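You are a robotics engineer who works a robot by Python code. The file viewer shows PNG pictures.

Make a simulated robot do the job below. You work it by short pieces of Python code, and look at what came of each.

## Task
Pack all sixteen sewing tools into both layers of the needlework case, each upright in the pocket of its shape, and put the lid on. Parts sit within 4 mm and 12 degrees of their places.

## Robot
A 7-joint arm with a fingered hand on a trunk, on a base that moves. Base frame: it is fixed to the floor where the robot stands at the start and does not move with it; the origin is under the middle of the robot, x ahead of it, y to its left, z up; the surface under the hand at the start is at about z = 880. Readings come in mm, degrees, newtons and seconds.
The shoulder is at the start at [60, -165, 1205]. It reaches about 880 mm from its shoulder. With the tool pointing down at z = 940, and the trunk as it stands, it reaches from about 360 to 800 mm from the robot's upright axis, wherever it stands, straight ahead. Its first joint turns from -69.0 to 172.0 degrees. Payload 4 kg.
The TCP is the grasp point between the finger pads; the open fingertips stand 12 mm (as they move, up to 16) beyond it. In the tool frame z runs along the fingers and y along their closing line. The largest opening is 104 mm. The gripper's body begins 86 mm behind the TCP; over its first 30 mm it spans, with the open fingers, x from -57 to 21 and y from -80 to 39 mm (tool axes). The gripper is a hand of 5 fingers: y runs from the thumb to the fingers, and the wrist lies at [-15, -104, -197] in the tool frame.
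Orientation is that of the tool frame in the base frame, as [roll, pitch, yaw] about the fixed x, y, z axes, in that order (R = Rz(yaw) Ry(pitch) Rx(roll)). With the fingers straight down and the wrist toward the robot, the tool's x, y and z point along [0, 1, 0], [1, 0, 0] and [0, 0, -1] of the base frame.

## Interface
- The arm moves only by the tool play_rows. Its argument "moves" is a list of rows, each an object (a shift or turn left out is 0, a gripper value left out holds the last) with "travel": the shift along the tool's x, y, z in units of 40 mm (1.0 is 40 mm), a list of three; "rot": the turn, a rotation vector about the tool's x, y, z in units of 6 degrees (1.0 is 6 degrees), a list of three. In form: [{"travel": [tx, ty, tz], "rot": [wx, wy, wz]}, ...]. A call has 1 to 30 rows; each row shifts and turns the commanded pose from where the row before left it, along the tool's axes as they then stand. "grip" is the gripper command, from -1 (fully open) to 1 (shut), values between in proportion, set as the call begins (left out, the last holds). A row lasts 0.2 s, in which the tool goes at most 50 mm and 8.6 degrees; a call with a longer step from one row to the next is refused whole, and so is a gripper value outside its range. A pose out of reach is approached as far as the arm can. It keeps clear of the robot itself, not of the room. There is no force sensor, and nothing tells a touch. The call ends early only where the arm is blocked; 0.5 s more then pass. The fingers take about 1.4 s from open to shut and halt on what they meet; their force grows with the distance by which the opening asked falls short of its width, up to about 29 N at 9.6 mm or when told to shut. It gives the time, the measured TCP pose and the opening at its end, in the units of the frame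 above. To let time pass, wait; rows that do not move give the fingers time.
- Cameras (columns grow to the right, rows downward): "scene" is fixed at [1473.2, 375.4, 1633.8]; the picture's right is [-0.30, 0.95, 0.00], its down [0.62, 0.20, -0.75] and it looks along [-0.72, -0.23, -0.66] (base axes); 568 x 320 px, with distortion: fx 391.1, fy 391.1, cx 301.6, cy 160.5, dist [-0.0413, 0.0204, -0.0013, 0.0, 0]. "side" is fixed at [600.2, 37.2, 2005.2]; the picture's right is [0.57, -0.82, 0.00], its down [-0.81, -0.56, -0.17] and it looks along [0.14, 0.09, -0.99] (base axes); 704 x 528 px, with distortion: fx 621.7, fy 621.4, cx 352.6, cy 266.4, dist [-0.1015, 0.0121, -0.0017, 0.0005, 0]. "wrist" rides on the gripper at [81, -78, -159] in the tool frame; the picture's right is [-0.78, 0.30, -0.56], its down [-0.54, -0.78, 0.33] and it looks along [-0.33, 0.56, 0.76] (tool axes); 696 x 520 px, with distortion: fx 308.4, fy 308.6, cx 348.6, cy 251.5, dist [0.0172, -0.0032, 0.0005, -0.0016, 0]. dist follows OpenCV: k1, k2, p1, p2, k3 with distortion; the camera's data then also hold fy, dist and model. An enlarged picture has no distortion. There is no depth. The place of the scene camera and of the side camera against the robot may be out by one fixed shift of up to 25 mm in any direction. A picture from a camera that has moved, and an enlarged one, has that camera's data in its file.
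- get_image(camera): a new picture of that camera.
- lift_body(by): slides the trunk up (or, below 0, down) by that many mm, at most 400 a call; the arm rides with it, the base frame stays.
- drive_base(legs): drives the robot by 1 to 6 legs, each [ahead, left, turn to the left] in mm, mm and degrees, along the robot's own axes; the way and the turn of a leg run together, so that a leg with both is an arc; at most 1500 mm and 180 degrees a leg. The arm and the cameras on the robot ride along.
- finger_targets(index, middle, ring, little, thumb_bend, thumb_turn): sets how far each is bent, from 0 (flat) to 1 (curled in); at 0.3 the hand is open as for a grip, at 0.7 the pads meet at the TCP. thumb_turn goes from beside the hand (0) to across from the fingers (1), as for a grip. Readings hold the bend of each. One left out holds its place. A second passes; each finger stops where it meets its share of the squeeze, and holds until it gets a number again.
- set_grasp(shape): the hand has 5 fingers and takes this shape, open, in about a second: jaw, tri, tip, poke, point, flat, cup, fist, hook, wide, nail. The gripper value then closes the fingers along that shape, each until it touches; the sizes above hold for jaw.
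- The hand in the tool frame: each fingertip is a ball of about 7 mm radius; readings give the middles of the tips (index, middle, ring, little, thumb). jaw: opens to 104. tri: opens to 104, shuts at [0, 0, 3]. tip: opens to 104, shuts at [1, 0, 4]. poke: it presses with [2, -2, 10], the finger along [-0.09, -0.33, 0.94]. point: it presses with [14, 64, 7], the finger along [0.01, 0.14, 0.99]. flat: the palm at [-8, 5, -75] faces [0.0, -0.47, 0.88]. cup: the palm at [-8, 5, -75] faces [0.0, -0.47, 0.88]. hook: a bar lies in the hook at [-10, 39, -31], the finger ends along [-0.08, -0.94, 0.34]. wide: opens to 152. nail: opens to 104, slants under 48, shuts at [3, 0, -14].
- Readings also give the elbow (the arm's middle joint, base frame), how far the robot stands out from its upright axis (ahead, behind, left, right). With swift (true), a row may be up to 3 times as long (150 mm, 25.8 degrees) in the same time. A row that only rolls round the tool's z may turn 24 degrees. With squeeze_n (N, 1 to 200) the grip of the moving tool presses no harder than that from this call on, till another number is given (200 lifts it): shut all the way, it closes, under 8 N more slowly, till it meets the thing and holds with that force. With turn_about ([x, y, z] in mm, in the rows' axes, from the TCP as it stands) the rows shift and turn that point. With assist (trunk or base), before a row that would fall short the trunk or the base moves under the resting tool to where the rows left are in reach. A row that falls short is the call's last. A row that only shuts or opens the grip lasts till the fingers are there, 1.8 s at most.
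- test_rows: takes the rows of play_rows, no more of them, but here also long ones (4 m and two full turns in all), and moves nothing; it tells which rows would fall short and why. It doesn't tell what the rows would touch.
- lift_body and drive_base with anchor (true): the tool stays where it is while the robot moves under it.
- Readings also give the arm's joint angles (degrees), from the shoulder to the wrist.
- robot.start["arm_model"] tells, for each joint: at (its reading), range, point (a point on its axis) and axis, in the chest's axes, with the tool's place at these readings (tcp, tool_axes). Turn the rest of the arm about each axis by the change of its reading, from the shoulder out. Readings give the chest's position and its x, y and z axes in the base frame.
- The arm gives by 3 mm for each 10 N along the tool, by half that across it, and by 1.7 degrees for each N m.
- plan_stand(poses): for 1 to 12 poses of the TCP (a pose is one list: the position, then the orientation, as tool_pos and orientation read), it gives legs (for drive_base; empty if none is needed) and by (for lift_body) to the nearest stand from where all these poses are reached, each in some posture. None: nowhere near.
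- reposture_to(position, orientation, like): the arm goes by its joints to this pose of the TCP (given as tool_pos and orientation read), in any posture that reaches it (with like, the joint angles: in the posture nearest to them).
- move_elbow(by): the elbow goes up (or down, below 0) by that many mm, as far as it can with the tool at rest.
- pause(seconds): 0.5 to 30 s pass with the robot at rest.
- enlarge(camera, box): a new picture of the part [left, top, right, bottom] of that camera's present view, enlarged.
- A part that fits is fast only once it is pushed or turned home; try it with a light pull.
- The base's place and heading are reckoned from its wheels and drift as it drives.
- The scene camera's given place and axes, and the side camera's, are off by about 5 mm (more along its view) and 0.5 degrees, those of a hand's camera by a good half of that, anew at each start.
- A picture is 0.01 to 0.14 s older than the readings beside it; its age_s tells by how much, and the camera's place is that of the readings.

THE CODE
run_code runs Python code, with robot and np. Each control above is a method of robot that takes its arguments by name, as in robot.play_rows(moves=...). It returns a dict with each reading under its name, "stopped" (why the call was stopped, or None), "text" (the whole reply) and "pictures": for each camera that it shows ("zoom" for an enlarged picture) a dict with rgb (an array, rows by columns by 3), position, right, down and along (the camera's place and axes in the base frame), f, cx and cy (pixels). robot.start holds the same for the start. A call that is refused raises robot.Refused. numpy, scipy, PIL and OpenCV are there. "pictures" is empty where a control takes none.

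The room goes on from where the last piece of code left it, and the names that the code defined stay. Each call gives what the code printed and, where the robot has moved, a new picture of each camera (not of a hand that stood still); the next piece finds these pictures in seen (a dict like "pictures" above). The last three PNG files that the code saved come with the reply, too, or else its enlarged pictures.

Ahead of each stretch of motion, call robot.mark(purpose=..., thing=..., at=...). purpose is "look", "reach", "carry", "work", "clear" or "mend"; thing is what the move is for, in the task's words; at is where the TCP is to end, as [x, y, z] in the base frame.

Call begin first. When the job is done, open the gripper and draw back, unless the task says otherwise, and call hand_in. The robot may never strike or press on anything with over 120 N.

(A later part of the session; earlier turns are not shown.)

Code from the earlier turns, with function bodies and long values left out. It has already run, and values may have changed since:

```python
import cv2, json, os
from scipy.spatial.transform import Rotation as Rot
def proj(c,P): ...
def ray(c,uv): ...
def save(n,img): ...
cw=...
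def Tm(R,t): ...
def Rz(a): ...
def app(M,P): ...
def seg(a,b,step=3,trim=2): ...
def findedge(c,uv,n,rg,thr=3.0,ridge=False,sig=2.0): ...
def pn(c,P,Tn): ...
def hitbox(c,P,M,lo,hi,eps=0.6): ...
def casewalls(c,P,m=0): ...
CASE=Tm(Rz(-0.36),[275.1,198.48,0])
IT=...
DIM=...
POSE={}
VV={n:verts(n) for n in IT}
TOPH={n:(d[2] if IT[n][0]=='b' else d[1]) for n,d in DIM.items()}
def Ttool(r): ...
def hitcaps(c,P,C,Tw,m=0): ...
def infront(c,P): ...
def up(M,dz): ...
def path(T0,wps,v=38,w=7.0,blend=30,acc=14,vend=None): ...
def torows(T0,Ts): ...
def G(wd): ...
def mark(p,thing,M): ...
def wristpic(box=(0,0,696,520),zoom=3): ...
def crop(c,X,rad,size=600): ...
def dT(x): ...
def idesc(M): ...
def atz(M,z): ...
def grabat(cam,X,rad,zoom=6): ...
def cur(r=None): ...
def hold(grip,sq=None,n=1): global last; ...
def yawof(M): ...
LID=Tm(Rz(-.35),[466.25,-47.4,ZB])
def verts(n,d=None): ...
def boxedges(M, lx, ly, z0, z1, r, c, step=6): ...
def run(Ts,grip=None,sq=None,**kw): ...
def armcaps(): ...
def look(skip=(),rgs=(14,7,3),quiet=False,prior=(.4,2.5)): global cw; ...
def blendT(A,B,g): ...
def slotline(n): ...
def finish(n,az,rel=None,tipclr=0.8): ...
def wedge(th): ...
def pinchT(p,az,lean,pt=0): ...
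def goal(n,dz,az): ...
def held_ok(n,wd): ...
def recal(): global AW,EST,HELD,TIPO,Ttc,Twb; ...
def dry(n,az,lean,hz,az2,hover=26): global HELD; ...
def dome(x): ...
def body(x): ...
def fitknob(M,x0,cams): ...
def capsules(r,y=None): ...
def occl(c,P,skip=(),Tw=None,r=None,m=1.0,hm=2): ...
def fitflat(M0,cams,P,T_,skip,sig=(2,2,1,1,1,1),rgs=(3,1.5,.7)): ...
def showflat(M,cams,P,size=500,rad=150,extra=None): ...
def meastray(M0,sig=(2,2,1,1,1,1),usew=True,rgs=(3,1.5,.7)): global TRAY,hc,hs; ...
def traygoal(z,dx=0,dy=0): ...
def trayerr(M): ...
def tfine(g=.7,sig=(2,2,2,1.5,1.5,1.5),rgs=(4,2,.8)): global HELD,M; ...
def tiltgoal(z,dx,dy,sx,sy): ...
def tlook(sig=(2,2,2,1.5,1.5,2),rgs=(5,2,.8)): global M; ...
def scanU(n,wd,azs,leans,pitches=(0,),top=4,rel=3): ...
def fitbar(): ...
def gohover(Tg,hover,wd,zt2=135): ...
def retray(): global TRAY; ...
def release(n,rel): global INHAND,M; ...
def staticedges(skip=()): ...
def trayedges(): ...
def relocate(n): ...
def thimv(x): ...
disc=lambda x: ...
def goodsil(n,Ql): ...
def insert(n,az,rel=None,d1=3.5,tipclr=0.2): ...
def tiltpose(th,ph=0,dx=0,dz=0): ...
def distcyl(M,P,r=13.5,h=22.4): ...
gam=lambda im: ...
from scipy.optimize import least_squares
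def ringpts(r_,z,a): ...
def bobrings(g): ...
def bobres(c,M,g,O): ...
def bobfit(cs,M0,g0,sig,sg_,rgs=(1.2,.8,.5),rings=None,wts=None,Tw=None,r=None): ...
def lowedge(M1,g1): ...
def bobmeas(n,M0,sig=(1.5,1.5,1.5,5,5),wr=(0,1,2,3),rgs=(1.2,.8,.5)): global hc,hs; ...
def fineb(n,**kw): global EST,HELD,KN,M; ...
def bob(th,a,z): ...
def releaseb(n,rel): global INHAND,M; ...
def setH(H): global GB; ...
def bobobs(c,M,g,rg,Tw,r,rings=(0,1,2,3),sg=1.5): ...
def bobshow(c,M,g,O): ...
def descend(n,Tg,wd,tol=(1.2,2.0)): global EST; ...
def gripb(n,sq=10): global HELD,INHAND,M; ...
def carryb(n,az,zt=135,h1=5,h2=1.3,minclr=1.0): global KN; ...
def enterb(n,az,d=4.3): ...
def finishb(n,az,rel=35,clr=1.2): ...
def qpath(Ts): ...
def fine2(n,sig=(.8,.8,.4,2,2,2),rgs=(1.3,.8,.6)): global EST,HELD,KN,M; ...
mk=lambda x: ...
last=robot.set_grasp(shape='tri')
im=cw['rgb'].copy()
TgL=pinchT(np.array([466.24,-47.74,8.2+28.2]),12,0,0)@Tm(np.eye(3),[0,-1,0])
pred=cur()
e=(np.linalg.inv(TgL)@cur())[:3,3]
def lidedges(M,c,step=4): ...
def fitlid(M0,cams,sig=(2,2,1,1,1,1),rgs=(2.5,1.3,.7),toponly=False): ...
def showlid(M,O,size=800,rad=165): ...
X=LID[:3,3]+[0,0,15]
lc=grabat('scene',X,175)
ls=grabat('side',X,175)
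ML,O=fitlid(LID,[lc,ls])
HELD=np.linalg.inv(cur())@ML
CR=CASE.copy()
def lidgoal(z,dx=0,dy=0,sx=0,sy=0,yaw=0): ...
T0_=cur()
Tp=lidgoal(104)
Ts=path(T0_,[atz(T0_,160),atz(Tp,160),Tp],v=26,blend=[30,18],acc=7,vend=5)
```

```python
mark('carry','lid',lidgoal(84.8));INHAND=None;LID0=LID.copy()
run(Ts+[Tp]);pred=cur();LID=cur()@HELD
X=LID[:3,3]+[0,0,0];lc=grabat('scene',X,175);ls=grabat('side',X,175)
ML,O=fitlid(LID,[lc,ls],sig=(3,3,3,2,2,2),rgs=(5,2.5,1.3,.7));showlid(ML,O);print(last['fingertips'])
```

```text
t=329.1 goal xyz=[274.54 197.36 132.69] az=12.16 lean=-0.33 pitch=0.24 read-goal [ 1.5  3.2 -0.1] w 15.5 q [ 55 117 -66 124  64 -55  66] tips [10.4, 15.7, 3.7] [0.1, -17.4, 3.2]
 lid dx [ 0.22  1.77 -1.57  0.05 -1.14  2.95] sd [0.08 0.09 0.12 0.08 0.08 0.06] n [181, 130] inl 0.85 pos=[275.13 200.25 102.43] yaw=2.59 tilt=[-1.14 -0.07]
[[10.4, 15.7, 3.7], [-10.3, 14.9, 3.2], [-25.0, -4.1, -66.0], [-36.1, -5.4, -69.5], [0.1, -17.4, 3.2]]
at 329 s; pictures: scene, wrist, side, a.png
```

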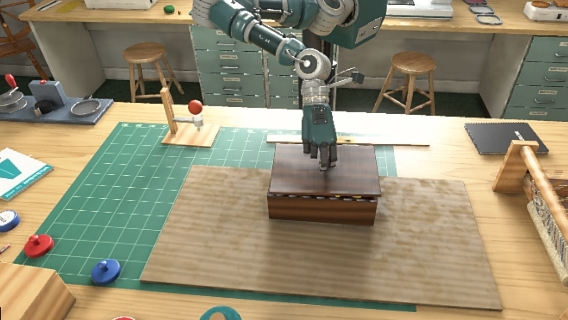

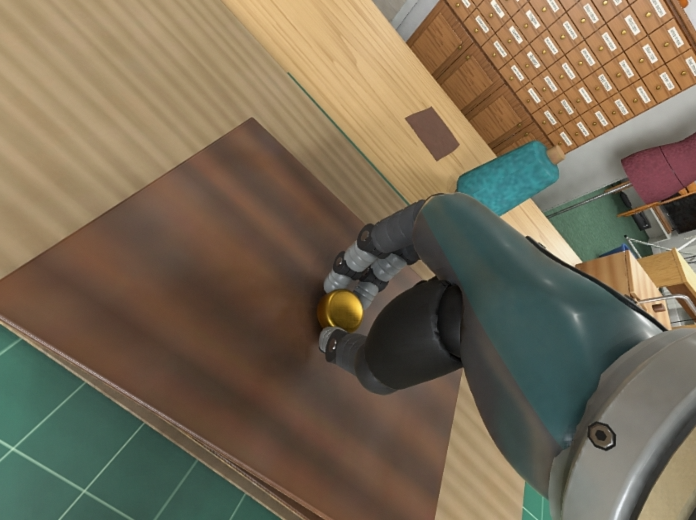

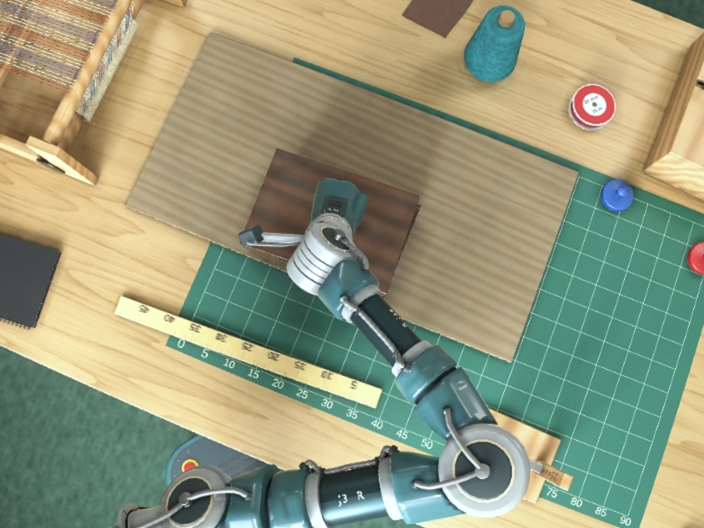

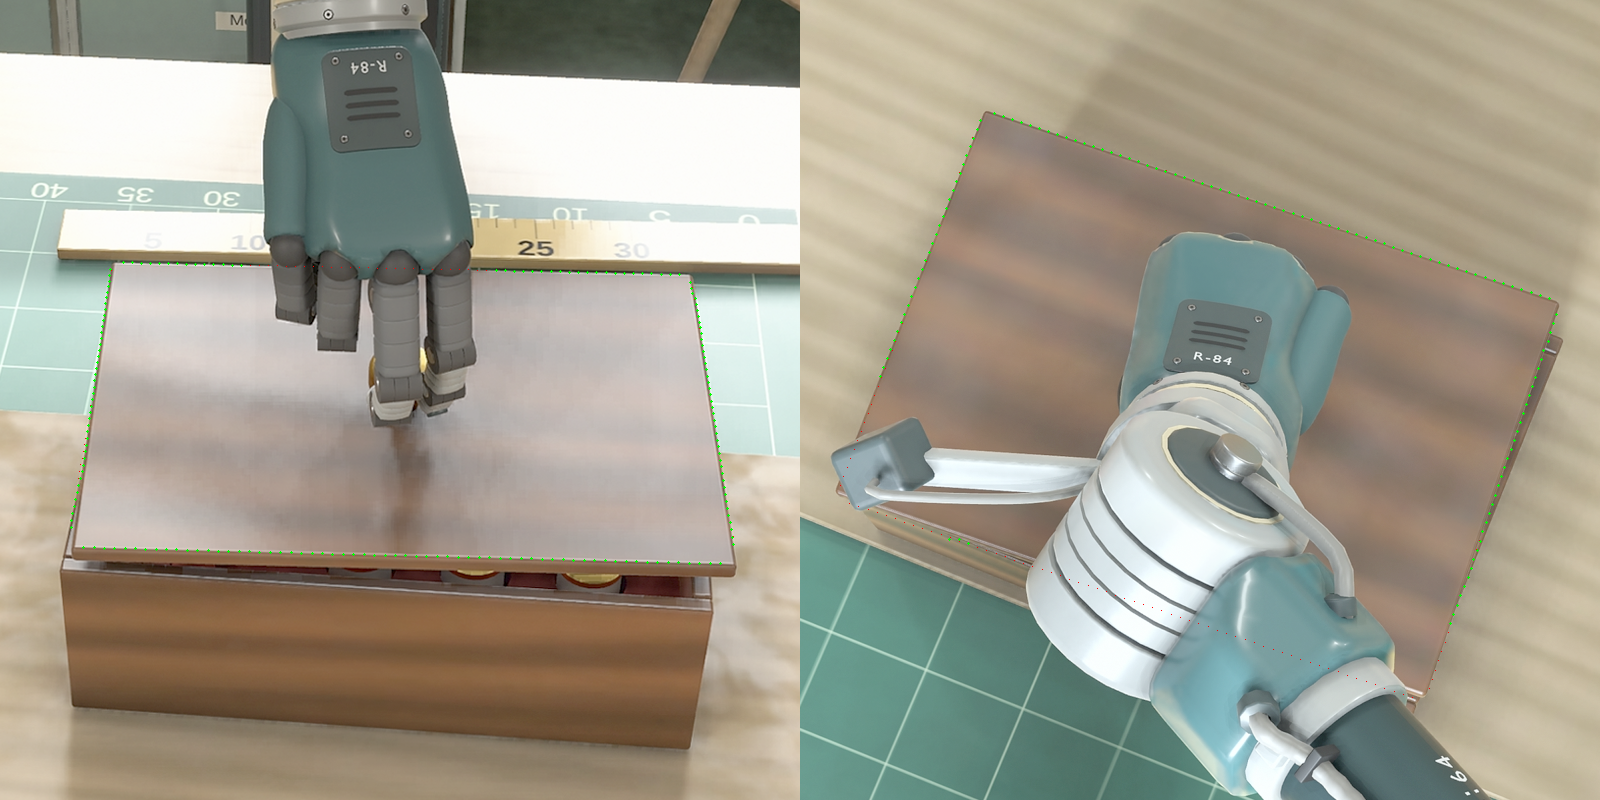

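```python
def lidtop(M,c,step=4):
    P,T_=lidedges(M,c,step);m=P[:,2]>9;P,T_=[P[m]],[T_[m]];o=app(np.linalg.inv(M),[c['position']])[0];h=np.array([87.4,127.4]);W_=[np.ones(m.sum())]
    for a in (0,1):
        for s in (1,-1):
            if o[a]*s>h[a]+ (o[2]-12)*.15:
                p=np.zeros(3);p[a]=s*(h[a]-.45);p[2]=12.35;d=np.zeros(3);d[1-a]=h[1-a];e=seg(p-d,p+d,step,5);P.append(e[0]);T_.append(e[1]);W_.append(np.full(len(e[0]),.5))
    return np.vstack(P),np.vstack(T_),np.concatenate(W_)
def fitlid(M0,cams,sig=(2,2,1,1,1,1),rgs=(2.5,1.3,.7),bottom=1):
    x=np.zeros(6);mk=lambda x:M0@dT(x)
    for k_,rg in enumerate(rgs):
        O=[]
        for c in cams:
            Mx=mk(x);P,T_,W_=lidtop(Mx,c)
            if bottom and k_>=len(rgs)-bottom and c is cams[0]:
                P2,T2=lidedges(Mx,c);m=(P2[:,2]<9)&(P2[:,0]>85);P,T_,W_=np.r_[P,P2[m]],np.r_[T_,T2[m]],np.r_[W_,np.ones(m.sum())*.7]
            Q=app(Mx,P);v=infront(c,Q)
            v[v]=~(hitcaps(c,Q[v],capsules(last),cur(),4)|hitbox(c,Q[v],Mx,(-15,-15,14.5),(15,15,35)))
            if c['position'][2]>700 and v.any(): v[v]=~hitcaps(c,Q[v],armcaps(),np.eye(4))
            if not v.any(): O.append((c,P[v],np.zeros((0,2)),np.zeros((0,2)),1));continue
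            mmpx=np.linalg.norm(M0[:3,3]-c['position'])/c['f'];uv,nn=pn(c,Q[v],T_[v]@Mx[:3,:3].T);d,ok,g=findedge(c,uv,nn,max(2,rg/mmpx),2.5)
            O.append((c,P[v][ok],(uv+nn*d[:,None])[ok],nn[ok],W_[v][ok]*mmpx/(0.2+0.3*mmpx)))
        f=lambda x:np.concatenate([((proj(c,app(mk(x),P))-t)*nn).sum(1)*w_ for c,P,t,nn,w_ in O if len(P)])
        def ff(x):
            e=f(x);k_=max(1.,rg);return np.r_[np.sign(e)*k_*np.sqrt(np.log1p((e/k_)**2)),x/np.array(sig)*3]
        res=least_squares(ff,x);x=res.x
    e=f(x);cov=np.linalg.inv(res.jac.T@res.jac)*9
    print(' lid dx',x.round(2),'sd',np.sqrt(np.diag(cov)).round(2),'n',[len(o[1]) for o in O],'inl %.2f'%(np.abs(e)<1.5).mean(),idesc(mk(x)))
    return mk(x),O
def liderr(M):
    D=np.linalg.inv(CR)@M;cs=app(D,[[79.2,119.2,0],[79.2,-119.2,0],[-79.2,-119.2,0],[-79.2,119.2,0]])
    print('  => lid off',D[:3,3].round(2),'yaw %.2f'%yawof(D),'tilt',np.degrees(D[:2,2]).round(2),'plug corner z',cs[:,2].round(1),'margins x %.2f y %.2f'%(80-np.abs(cs[:,0]).max(),120-np.abs(cs[:,1]).max()));return D
M0=Tm(Rz(2.6),[275.1,200.2,102]);ML,O=fitlid(M0,[lc,ls],sig=(3,3,3,2,2,2),rgs=(2.5,1.5,1.,.7),bottom=2);liderr(ML)
LID=ML.copy();EST=pred.copy();look(skip=('lid',),rgs=(20,10,5,3))
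ML2,O=fitlid(ML,[lc,ls,cw],sig=(3,3,3,2,2,2),rgs=(2,1.,.7),bottom=2);liderr(ML2);showlid(ML2,O,size=620)
print((np.linalg.inv(cur())@ML2).round(3))
ims=[]
for cc in ([87,127,3],[87,-127,3]):
    d=crop(lc,app(ML2,[cc])[0],30,600);im=gam(d['rgb'])
    for P_,col in [(app(ML2,lidedges(ML2,lc,1.5)[0]),(255,0,0)),(app(ML2,lidtop(ML2,lc,1.5)[0]),(0,255,0)),(boxedges(CR,174.6,254.6,8.2,90,1.3,lc,1.5)[0],(0,0,255)),(app(CR,np.vstack([seg(np.array([x_,-127.,89.6]),np.array([x_,127.,89.6]),1.5,0)[0] for x_ in (80.4,86.9)])),(0,255,255))]:
        for u_ in proj(d,P_): cv2.circle(im,tuple(np.round(u_).astype(int)),1,col,-1)
    ims.append(im)
save('b.png',np.hstack(ims))
```

```text
lid dx [ 1.31  0.46 -1.59  0.04  1.14  0.04] sd [0.1  0.12 0.15 0.11 0.11 0.07] n [242, 128] inl 0.92 pos=[276.39 200.72 100.41] yaw=2.64 tilt=[1.14 0.01]
  => lid off [  1.47   2.25 100.41] yaw 3.00 tilt [1.14 0.02] plug corner z [ 98.9  98.7 101.9 102.1] margins x -6.78 y -5.43
 look n=91 inl=0.74 med=0.48px sd=[0.44 0.64 0.36] xyz=[277.53 198.08 129.23] az=11.97 lean=-1.03 pitch=-0.06 shift [ 3.    0.73 -3.46]
 lid dx [-0.01  0.02 -0.04 -0.04  0.03  0.01] sd [0.1  0.12 0.15 0.1  0.1  0.07] n [242, 131, 20] inl 0.89 pos=[276.38 200.74 100.37] yaw=2.65 tilt=[1.17 0.05]
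  => lid off [  1.46   2.26 100.37] yaw 3.01 tilt [1.17 0.06] plug corner z [ 98.8  98.7 102.  102. ] margins x -6.80 y -5.46
[[-0.16  0.99  0.01  2.31]
 [ 0.99  0.16  0.02 -0.55]
 [ 0.02  0.02 -1.   28.91]
 [ 0.    0.    0.    1.  ]]
at 329 s; pictures: a.png, b.png
```

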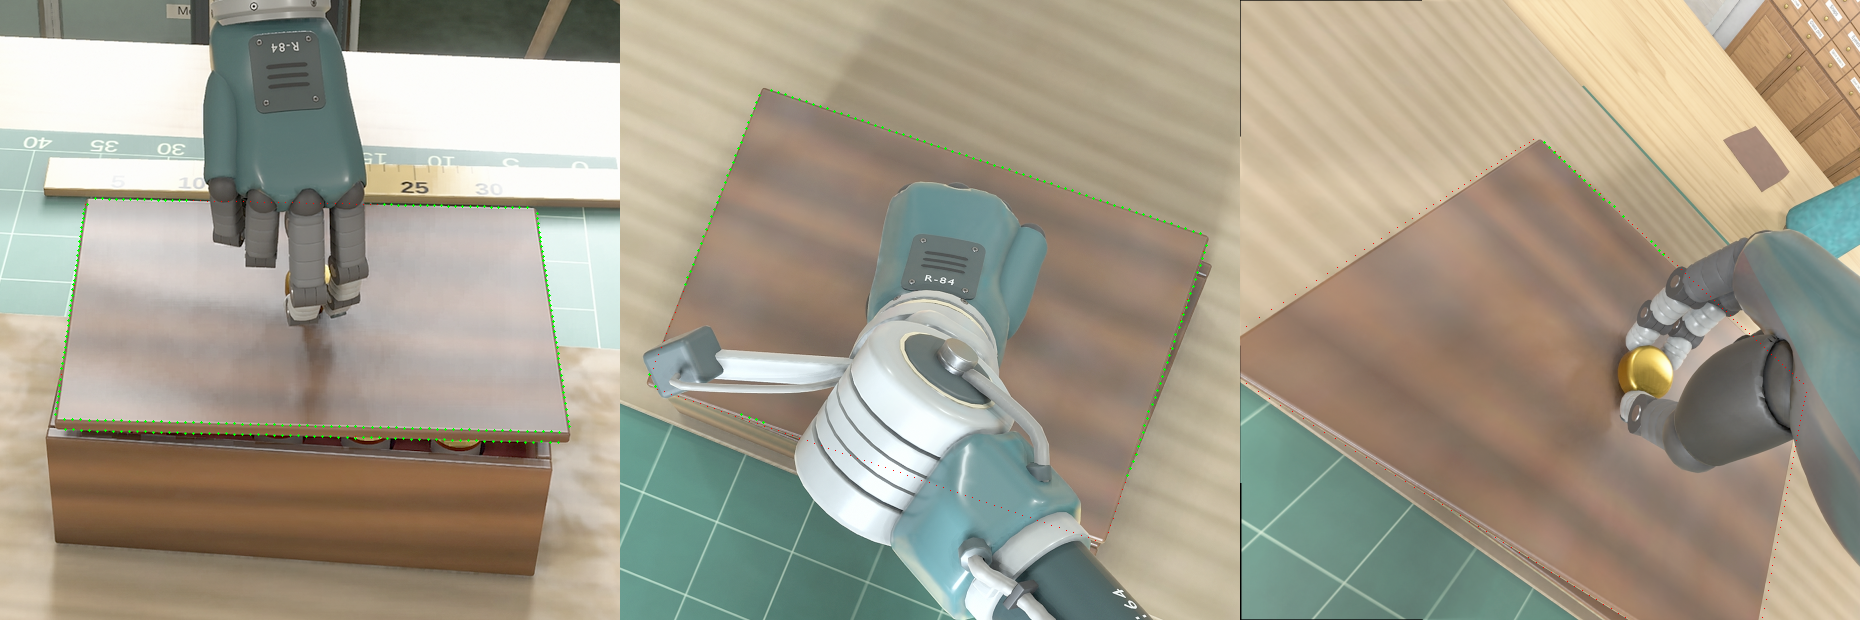

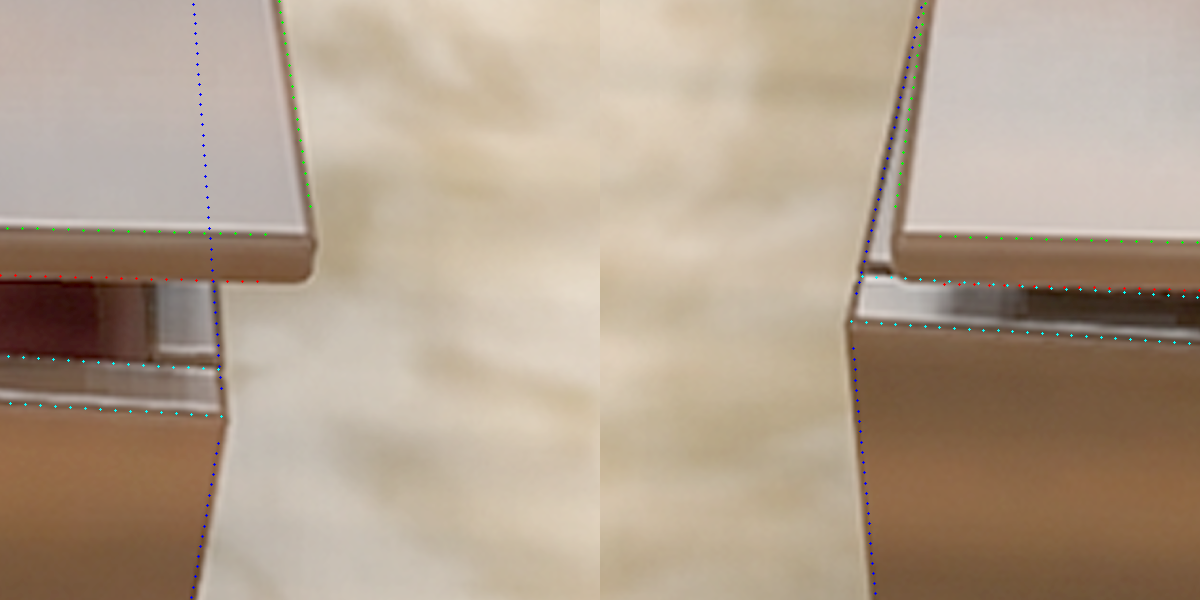

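```python
EST=pred.copy();Twb=EST@np.linalg.inv(Ttool(last));HELD=np.linalg.inv(cur())@ML
def measlid(M0=None,sig=(2,2,2,1.5,1.5,1.5),rgs=(2.5,1.5,1.,.7),bottom=2,size=700):
    global lc,ls,ML,LID
    M0=cur()@HELD if M0 is None else M0;X=M0[:3,3];lc=grabat('scene',X,175);ls=grabat('side',X,175)
    ML,O=fitlid(M0,[lc,ls],sig=sig,rgs=rgs,bottom=bottom);LID=ML.copy();D=liderr(ML);showlid(ML,O,size)
    ims=[]
    for c,cc in ((lc,[87,127,3]),(lc,[87,-127,3]),(ls,[87,-127,3]),(ls,[-87,127,3])):
        ims.append(gam(crop(c,app(ML,[cc])[0],26,450)['rgb']))
    save('b.png',np.hstack(ims));return D
Tq=lidgoal(94.3);Ts=path(cur(),[up(Tq,3),Tq],v=4,w=1.1,acc=2,blend=2);print(len(Ts));run(Ts+[Tq]);D=measlid()
```

```text
6
t=330.8 goal xyz=[272.23 195.25 126.54] az=9.16 lean=-0.10 pitch=1.36 read-goal [ 1.4 -0.6  1.1] w 15.8 q [ 55 117 -68 126  59 -56  72] tips [7.0, 15.9, 3.9] [3.8, -18.7, 2.6]
 lid dx [ 0.36 -0.26  0.1  -0.38 -0.18  0.17] sd [0.4  0.24 0.42 0.29 0.22 0.23] n [90, 6] inl 0.82 pos=[275.26 198.21  94.4 ] yaw=-0.19 tilt=[-0.18  0.38]
  => lid off [ 0.36 -0.26 94.4 ] yaw 0.17 tilt [-0.18  0.38] plug corner z [93.8 95.4 94.9 93.4] margins x 0.10 y 0.31
at 331 s; pictures: scene, wrist, side, a.png, b.png
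```

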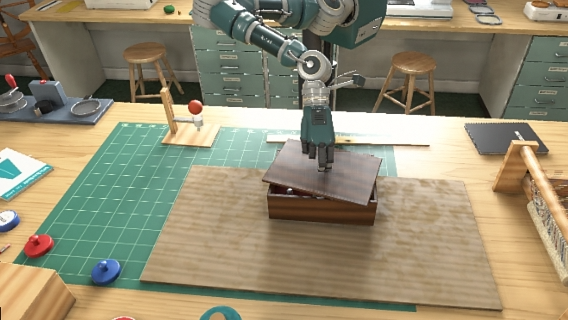

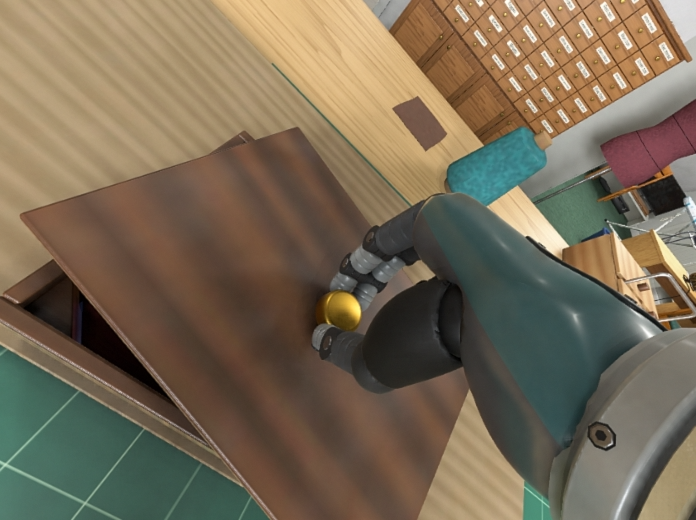

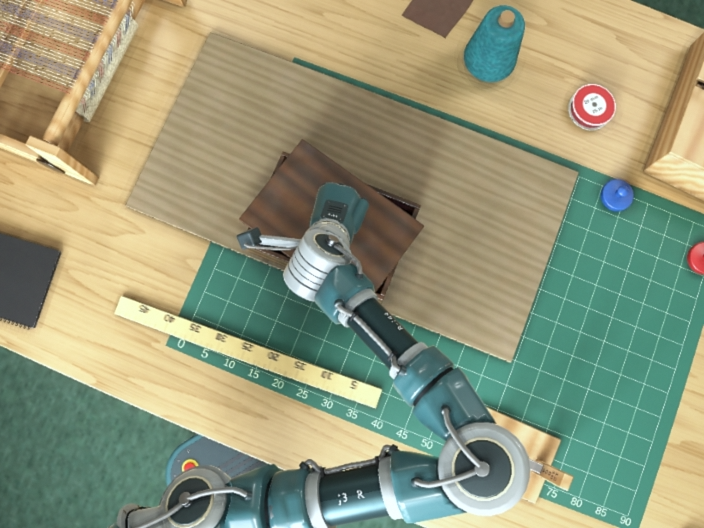

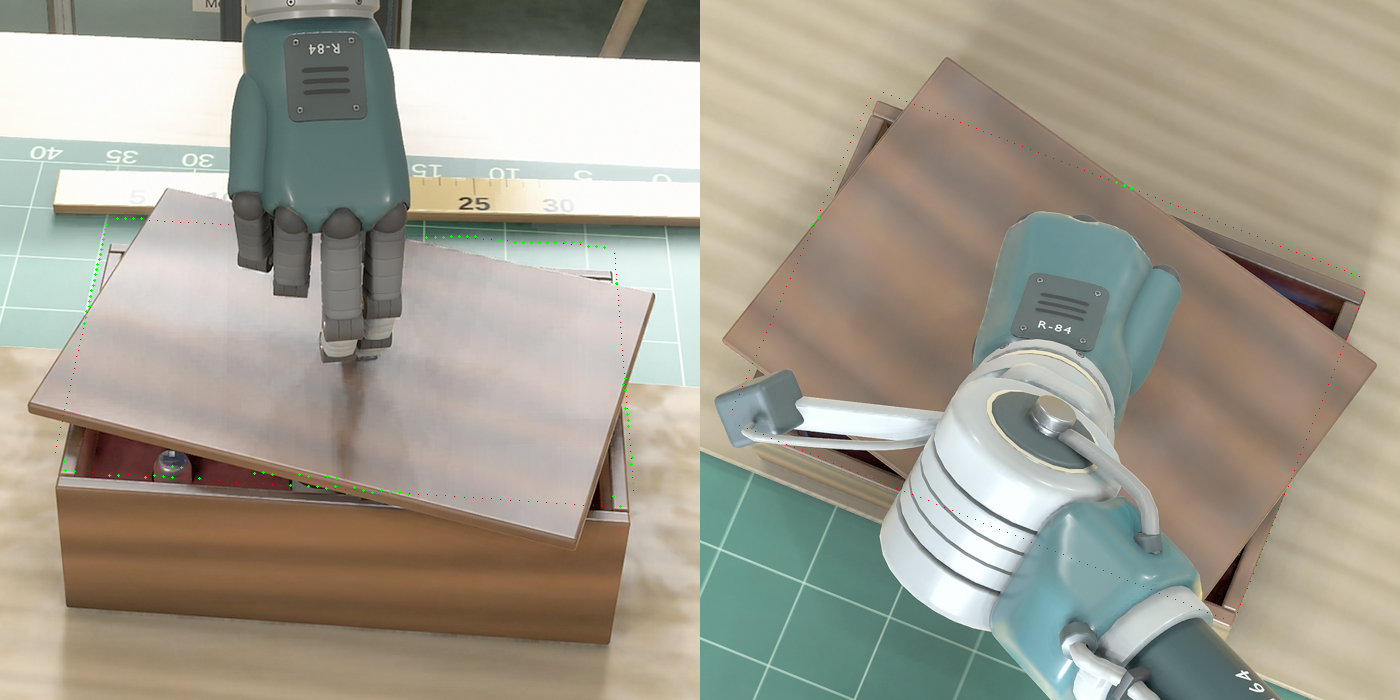

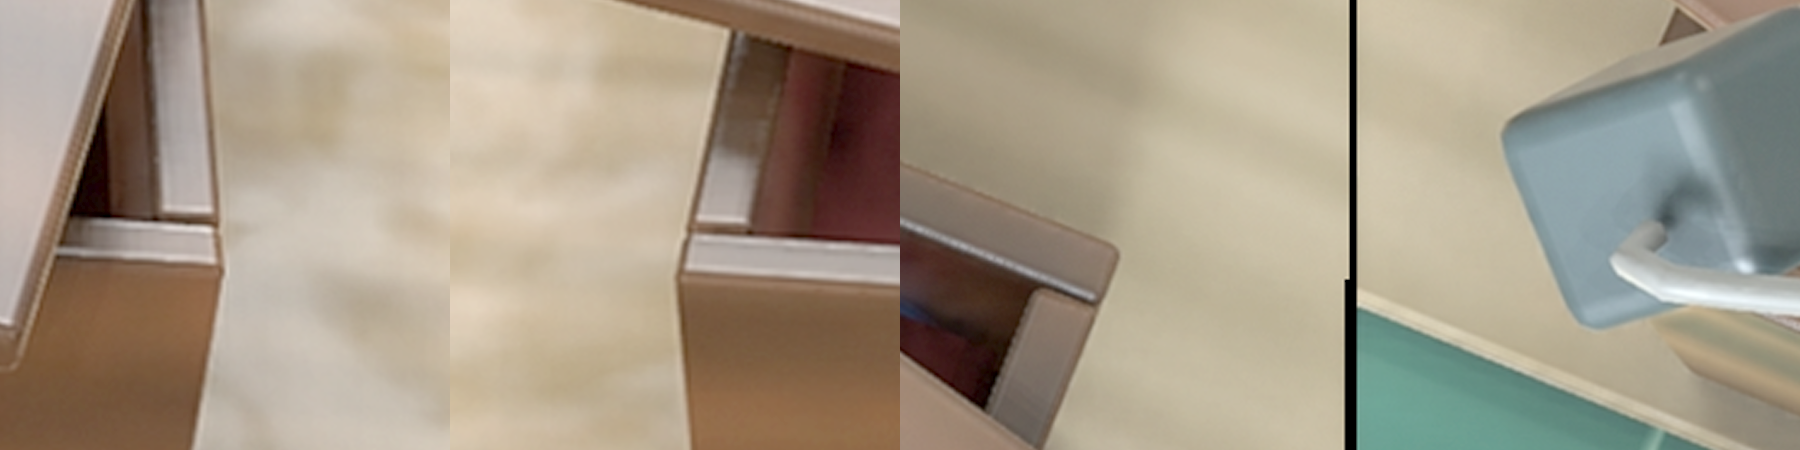

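```python
print(last['text'])
D=measlid(Tm(Rz(-14.5),[275.5,199,94.4]),sig=(3,3,3,2,2,3),rgs=(5,2.5,1.5,1.,.7))
r_=robot.get_image(camera='side');print(r_['t'] if 't' in r_ else r_['text'][:200], r_.get('fingertips'))
```

```text
t: 330.8
tool_pos: [789.3, 184.7, 1006.2]
orientation: [178.7, 0.2, 109.8]
gripper_width: 15.8
shape: tri
bend: [0.62, 0.65, 1.0, 1.0, 0.62, 1.0]
fingertips: [[7.0, 15.9, 3.9], [-9.1, 13.5, 2.7], [-25.0, -4.1, -66.0], [-36.1, -5.4, -69.5], [3.8, -18.7, 2.6]]
joint angles: [55.3, 116.7, -67.5, 125.5, 59.0, -56.5, 71.7]
elbow: [586.9, -156.1, 1288.4]
joints allow a turn about the tool's z of: [70.0, -170.0]
trunk travel left (down, up): [-700.0, 210.0]
robot x, y, heading: [181.5, 95.1, 64.4]
stands out: [389.0, 240.0, 240.0, 569.0]
chest position: [184.1, 91.7, 1205.4]
chest axes: [[0.4354, 0.9003, -0.0006], [-0.9002, 0.4354, 0.0044], [0.0042, -0.0014, 1.0]]
 lid dx [-1.06 -0.65 -0.53 -0.14 -0.66 -0.28] sd [0.11 0.15 0.17 0.13 0.12 0.07] n [201, 104] inl 0.96 pos=[274.31 198.63  93.87] yaw=-14.78 tilt=[-0.6  0.3]
  => lid off [-0.59  0.15 93.87] yaw -14.42 tilt [-0.61  0.3 ] plug corner z [94.5 95.1 93.2 92.7] margins x -26.99 y -15.32
taken None
at 331 s; pictures: a.png, b.png
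```

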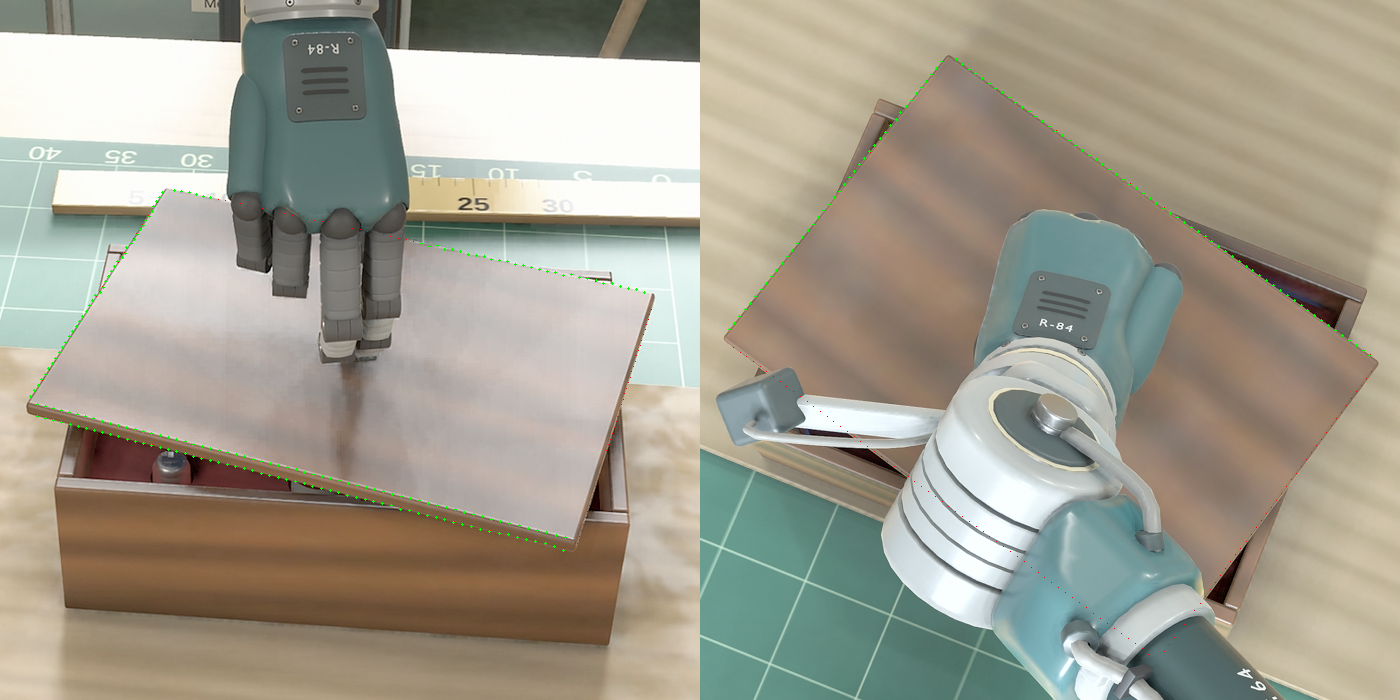

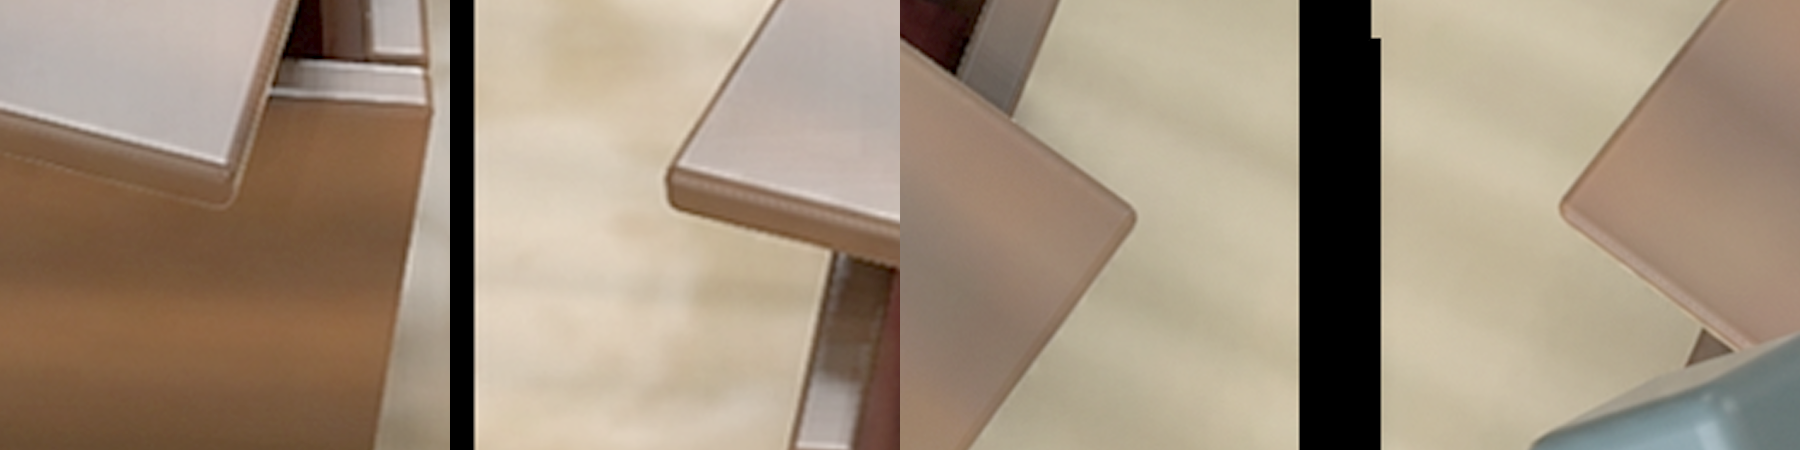

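```python
mark('mend','lid',lidgoal(84.8))
hold(1,17,n=2);print(last['fingertips']);hold(1,11,n=5);print(last['fingertips'])
ft=np.array(last['fingertips']);yg=-14.4*(ft[4,0]-0.3)/3.5;print('guess',yg)
def coarselid(y0s,z=94.):
    X=np.array([275.,198.5,z]);c=grabat('side',X,175);best=[]
    for yw in y0s:
        M=Tm(Rz(yw),X);P,T_,W_=lidtop(M,c);m=P[:,0]>80;Q=app(M,P[m]);uv,nn=pn(c,Q,T_[m]@M[:3,:3].T);d,ok,g=findedge(c,uv,nn,8,2.5)
        best.append(((ok&(np.abs(d-np.median(d))<2)).sum(),yw))
    print(sorted(best)[::-1][:4]);return Tm(Rz(max(best)[1]),X)
D=measlid(coarselid(np.arange(-25,15,1.)),sig=(3,3,3,2,2,3),rgs=(4,2.5,1.5,1.,.7))
```

```text
t=331.7 None w 15.7 tips [9.8, 13.8, 4.2] [-2.9, -18.2, 3.1]
[[9.8, 13.8, 4.2], [-8.0, 17.1, 4.4], [-25.0, -4.1, -66.0], [-36.1, -5.4, -69.5], [-2.9, -18.2, 3.1]]
t=332.9 None w 17.8 tips [8.1, 14.8, 3.5] [-0.6, -19.3, 2.9]
[[8.1, 14.8, 3.5], [-8.7, 15.8, 4.5], [-25.0, -4.1, -66.0], [-36.1, -5.4, -69.5], [-0.6, -19.3, 2.9]]
guess 3.7028571428571424
[(np.int64(48), np.float64(-4.0)), (np.int64(32), np.float64(-3.0)), (np.int64(14), np.float64(-5.0)), (np.int64(13), np.float64(-2.0))]
 lid dx [-0.95 -1.27  0.1   1.22  0.3   0.75] sd [0.11 0.11 0.15 0.11 0.11 0.07] n [242, 129] inl 0.93 pos=[273.96 197.3   94.1 ] yaw=-3.25 tilt=[ 0.22 -1.24]
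  => lid off [-0.93 -1.18 94.1 ] yaw -2.89 tilt [ 0.23 -1.24] plug corner z [96.2 91.1 92.  97. ] margins x -6.05 y -4.20
at 333 s; pictures: scene, wrist, side, a.png, b.png
```

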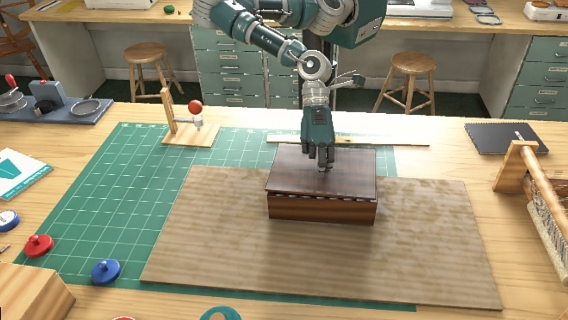

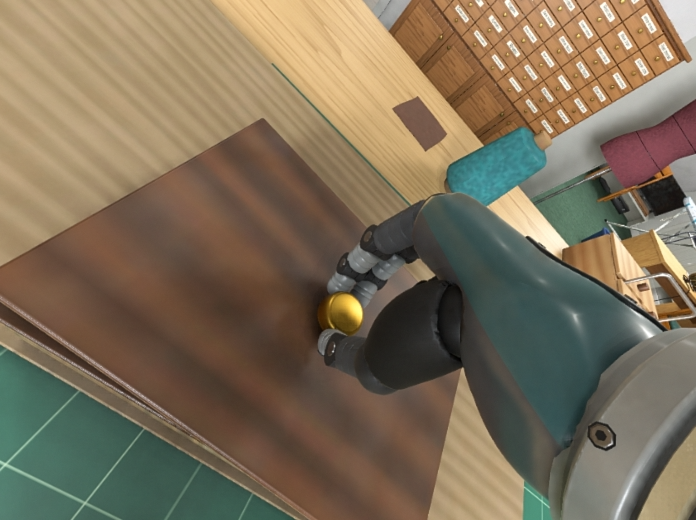

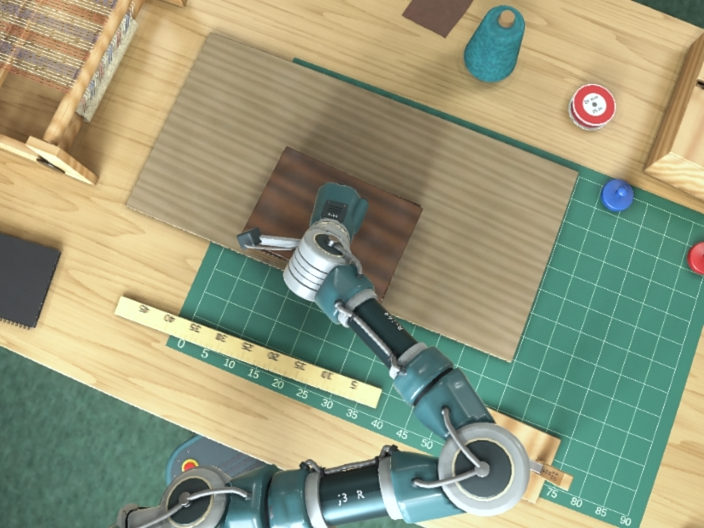

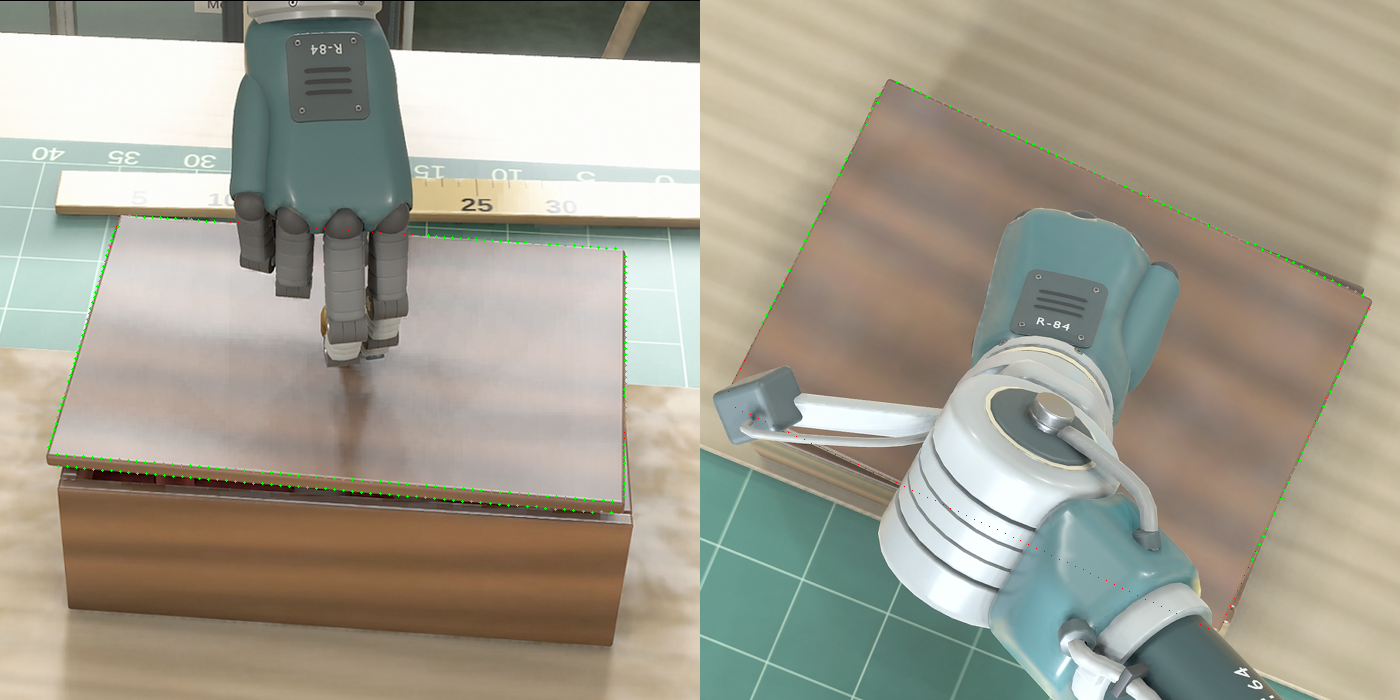

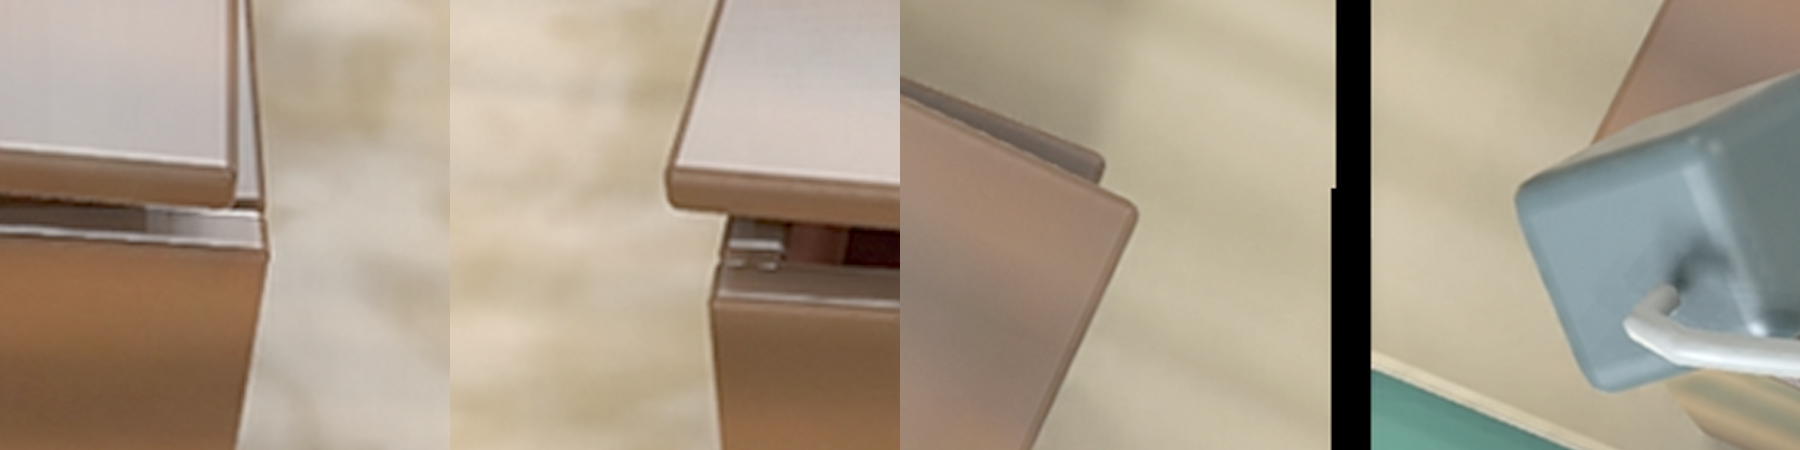

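```python
last=robot.pause(seconds=1.5);print(last['fingertips'])
D=measlid(coarselid(np.arange(-10,8,1.)),sig=(3,3,3,2,2,3),rgs=(4,2.5,1.5,1.,.7))
```

```text
[[8.1, 14.8, 3.5], [-8.7, 15.8, 4.5], [-25.0, -4.1, -66.0], [-36.1, -5.4, -69.5], [-0.6, -19.3, 2.9]]
[(np.int64(47), np.float64(-4.0)), (np.int64(25), np.float64(-3.0)), (np.int64(16), np.float64(-5.0)), (np.int64(11), np.float64(-2.0))]
 lid dx [-0.9  -1.25  0.1   1.18  0.3   0.55] sd [0.11 0.11 0.15 0.11 0.11 0.07] n [242, 130] inl 0.92 pos=[274.01 197.31  94.1 ] yaw=-3.44 tilt=[ 0.23 -1.2 ]
  => lid off [-0.88 -1.17 94.1 ] yaw -3.08 tilt [ 0.24 -1.2 ] plug corner z [96.1 91.2 92.  97. ] margins x -6.39 y -4.43
at 334 s; pictures: scene, wrist, side, a.png, b.png
```

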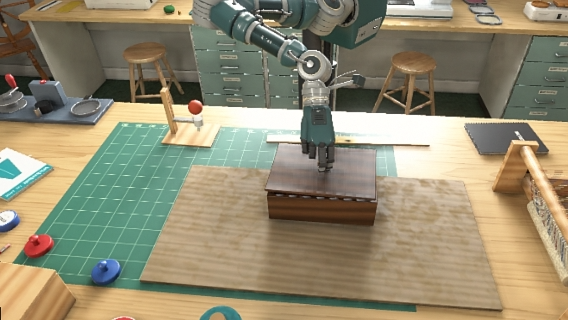

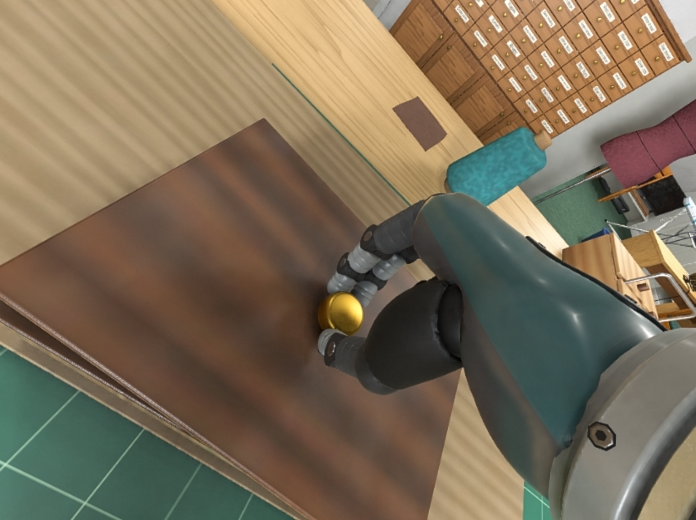

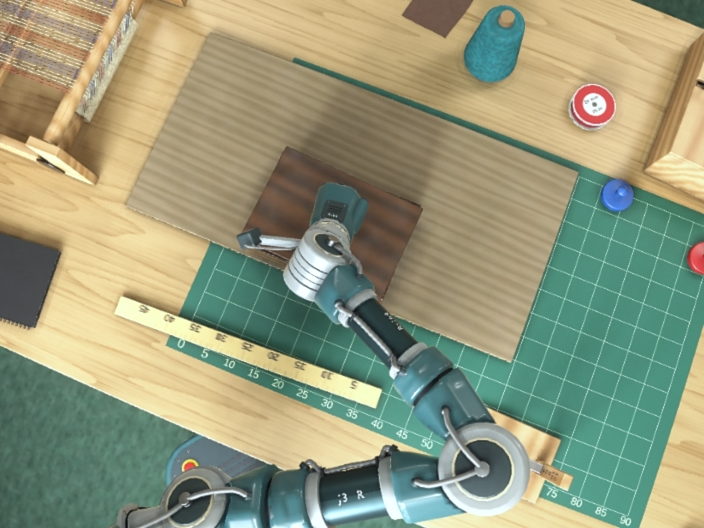

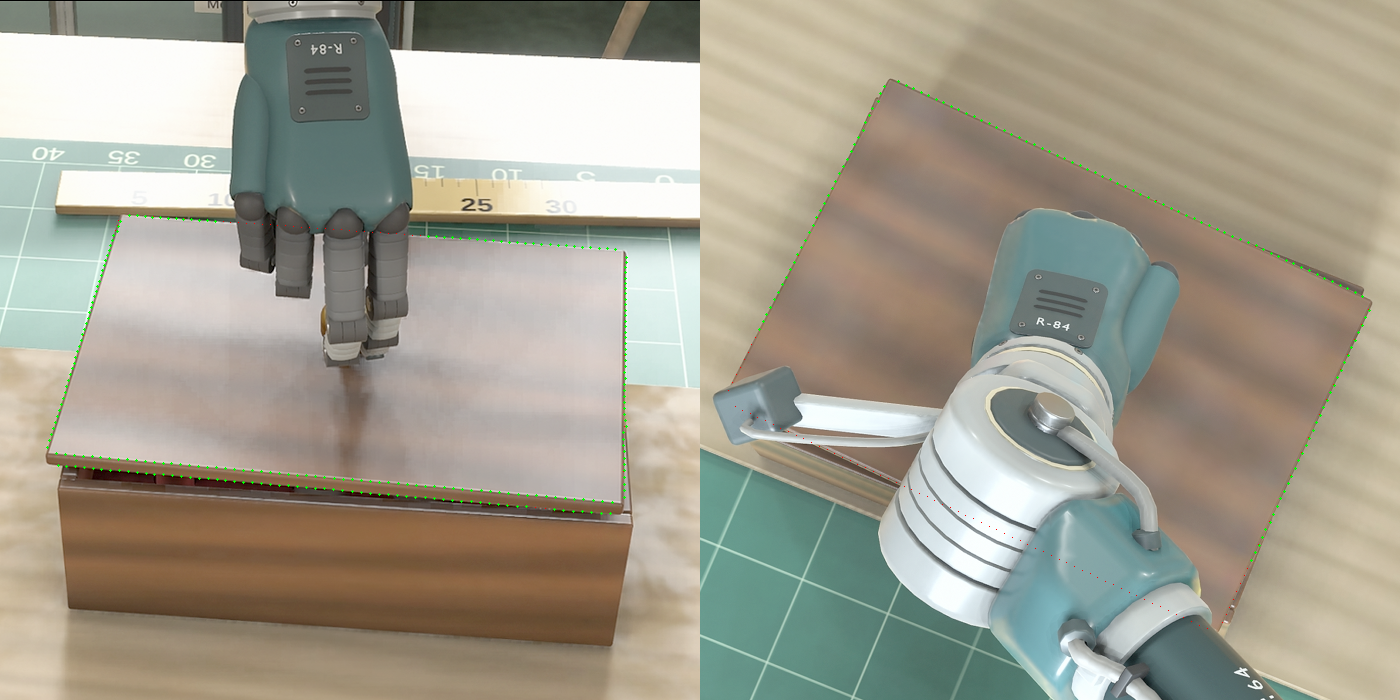

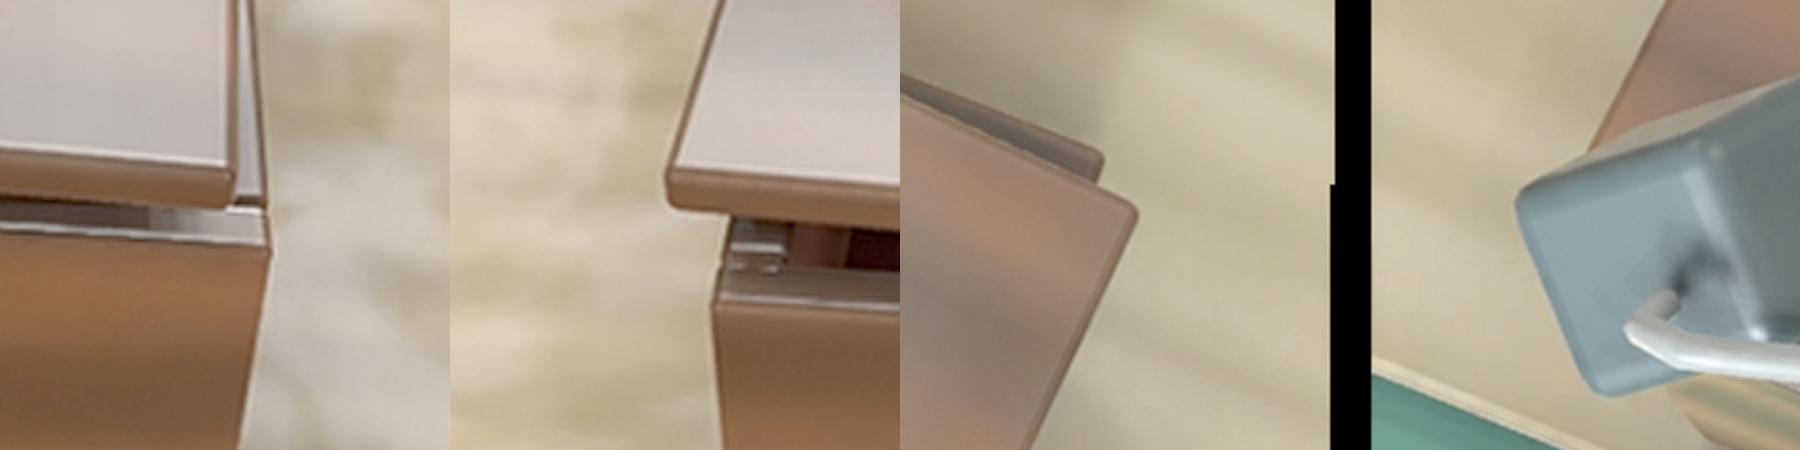

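```python
HELD=np.linalg.inv(cur())@ML;mark('carry','lid',lidgoal(84.8))
Tq=lidgoal(93.3);Ts=path(cur(),[Tq],v=2,w=.8,acc=1);print(len(Ts));run(Ts+[Tq,Tq]);D=measlid(coarselid(np.arange(-6,6,1.),93.3),sig=(3,3,3,2,2,3),rgs=(3,2,1.3,1.,.7))
```

```text
6
t=336.1 goal xyz=[273.07 197.   125.77] az=12.28 lean=1.12 pitch=1.39 read-goal [ 2.  -1.9  1.2] w 17.8 q [ 55 116 -67 125  59 -55  68] tips [8.1, 14.8, 3.5] [-0.6, -19.3, 2.9]
[(np.int64(64), np.float64(-1.0)), (np.int64(19), np.float64(0.0)), (np.int64(14), np.float64(-2.0)), (np.int64(10), np.float64(1.0))]
 lid dx [ 0.2  -0.39 -0.32  0.47  0.22  0.29] sd [0.1  0.11 0.15 0.11 0.1  0.07] n [244, 130] inl 0.99 pos=[275.2  198.11  92.98] yaw=-0.71 tilt=[ 0.21 -0.47]
  => lid off [ 0.3  -0.37 92.98] yaw -0.35 tilt [ 0.21 -0.47] plug corner z [93.7 91.7 92.3 94.3] margins x -0.23 y -0.05
at 336 s; pictures: scene, wrist, side, a.png, b.png
```

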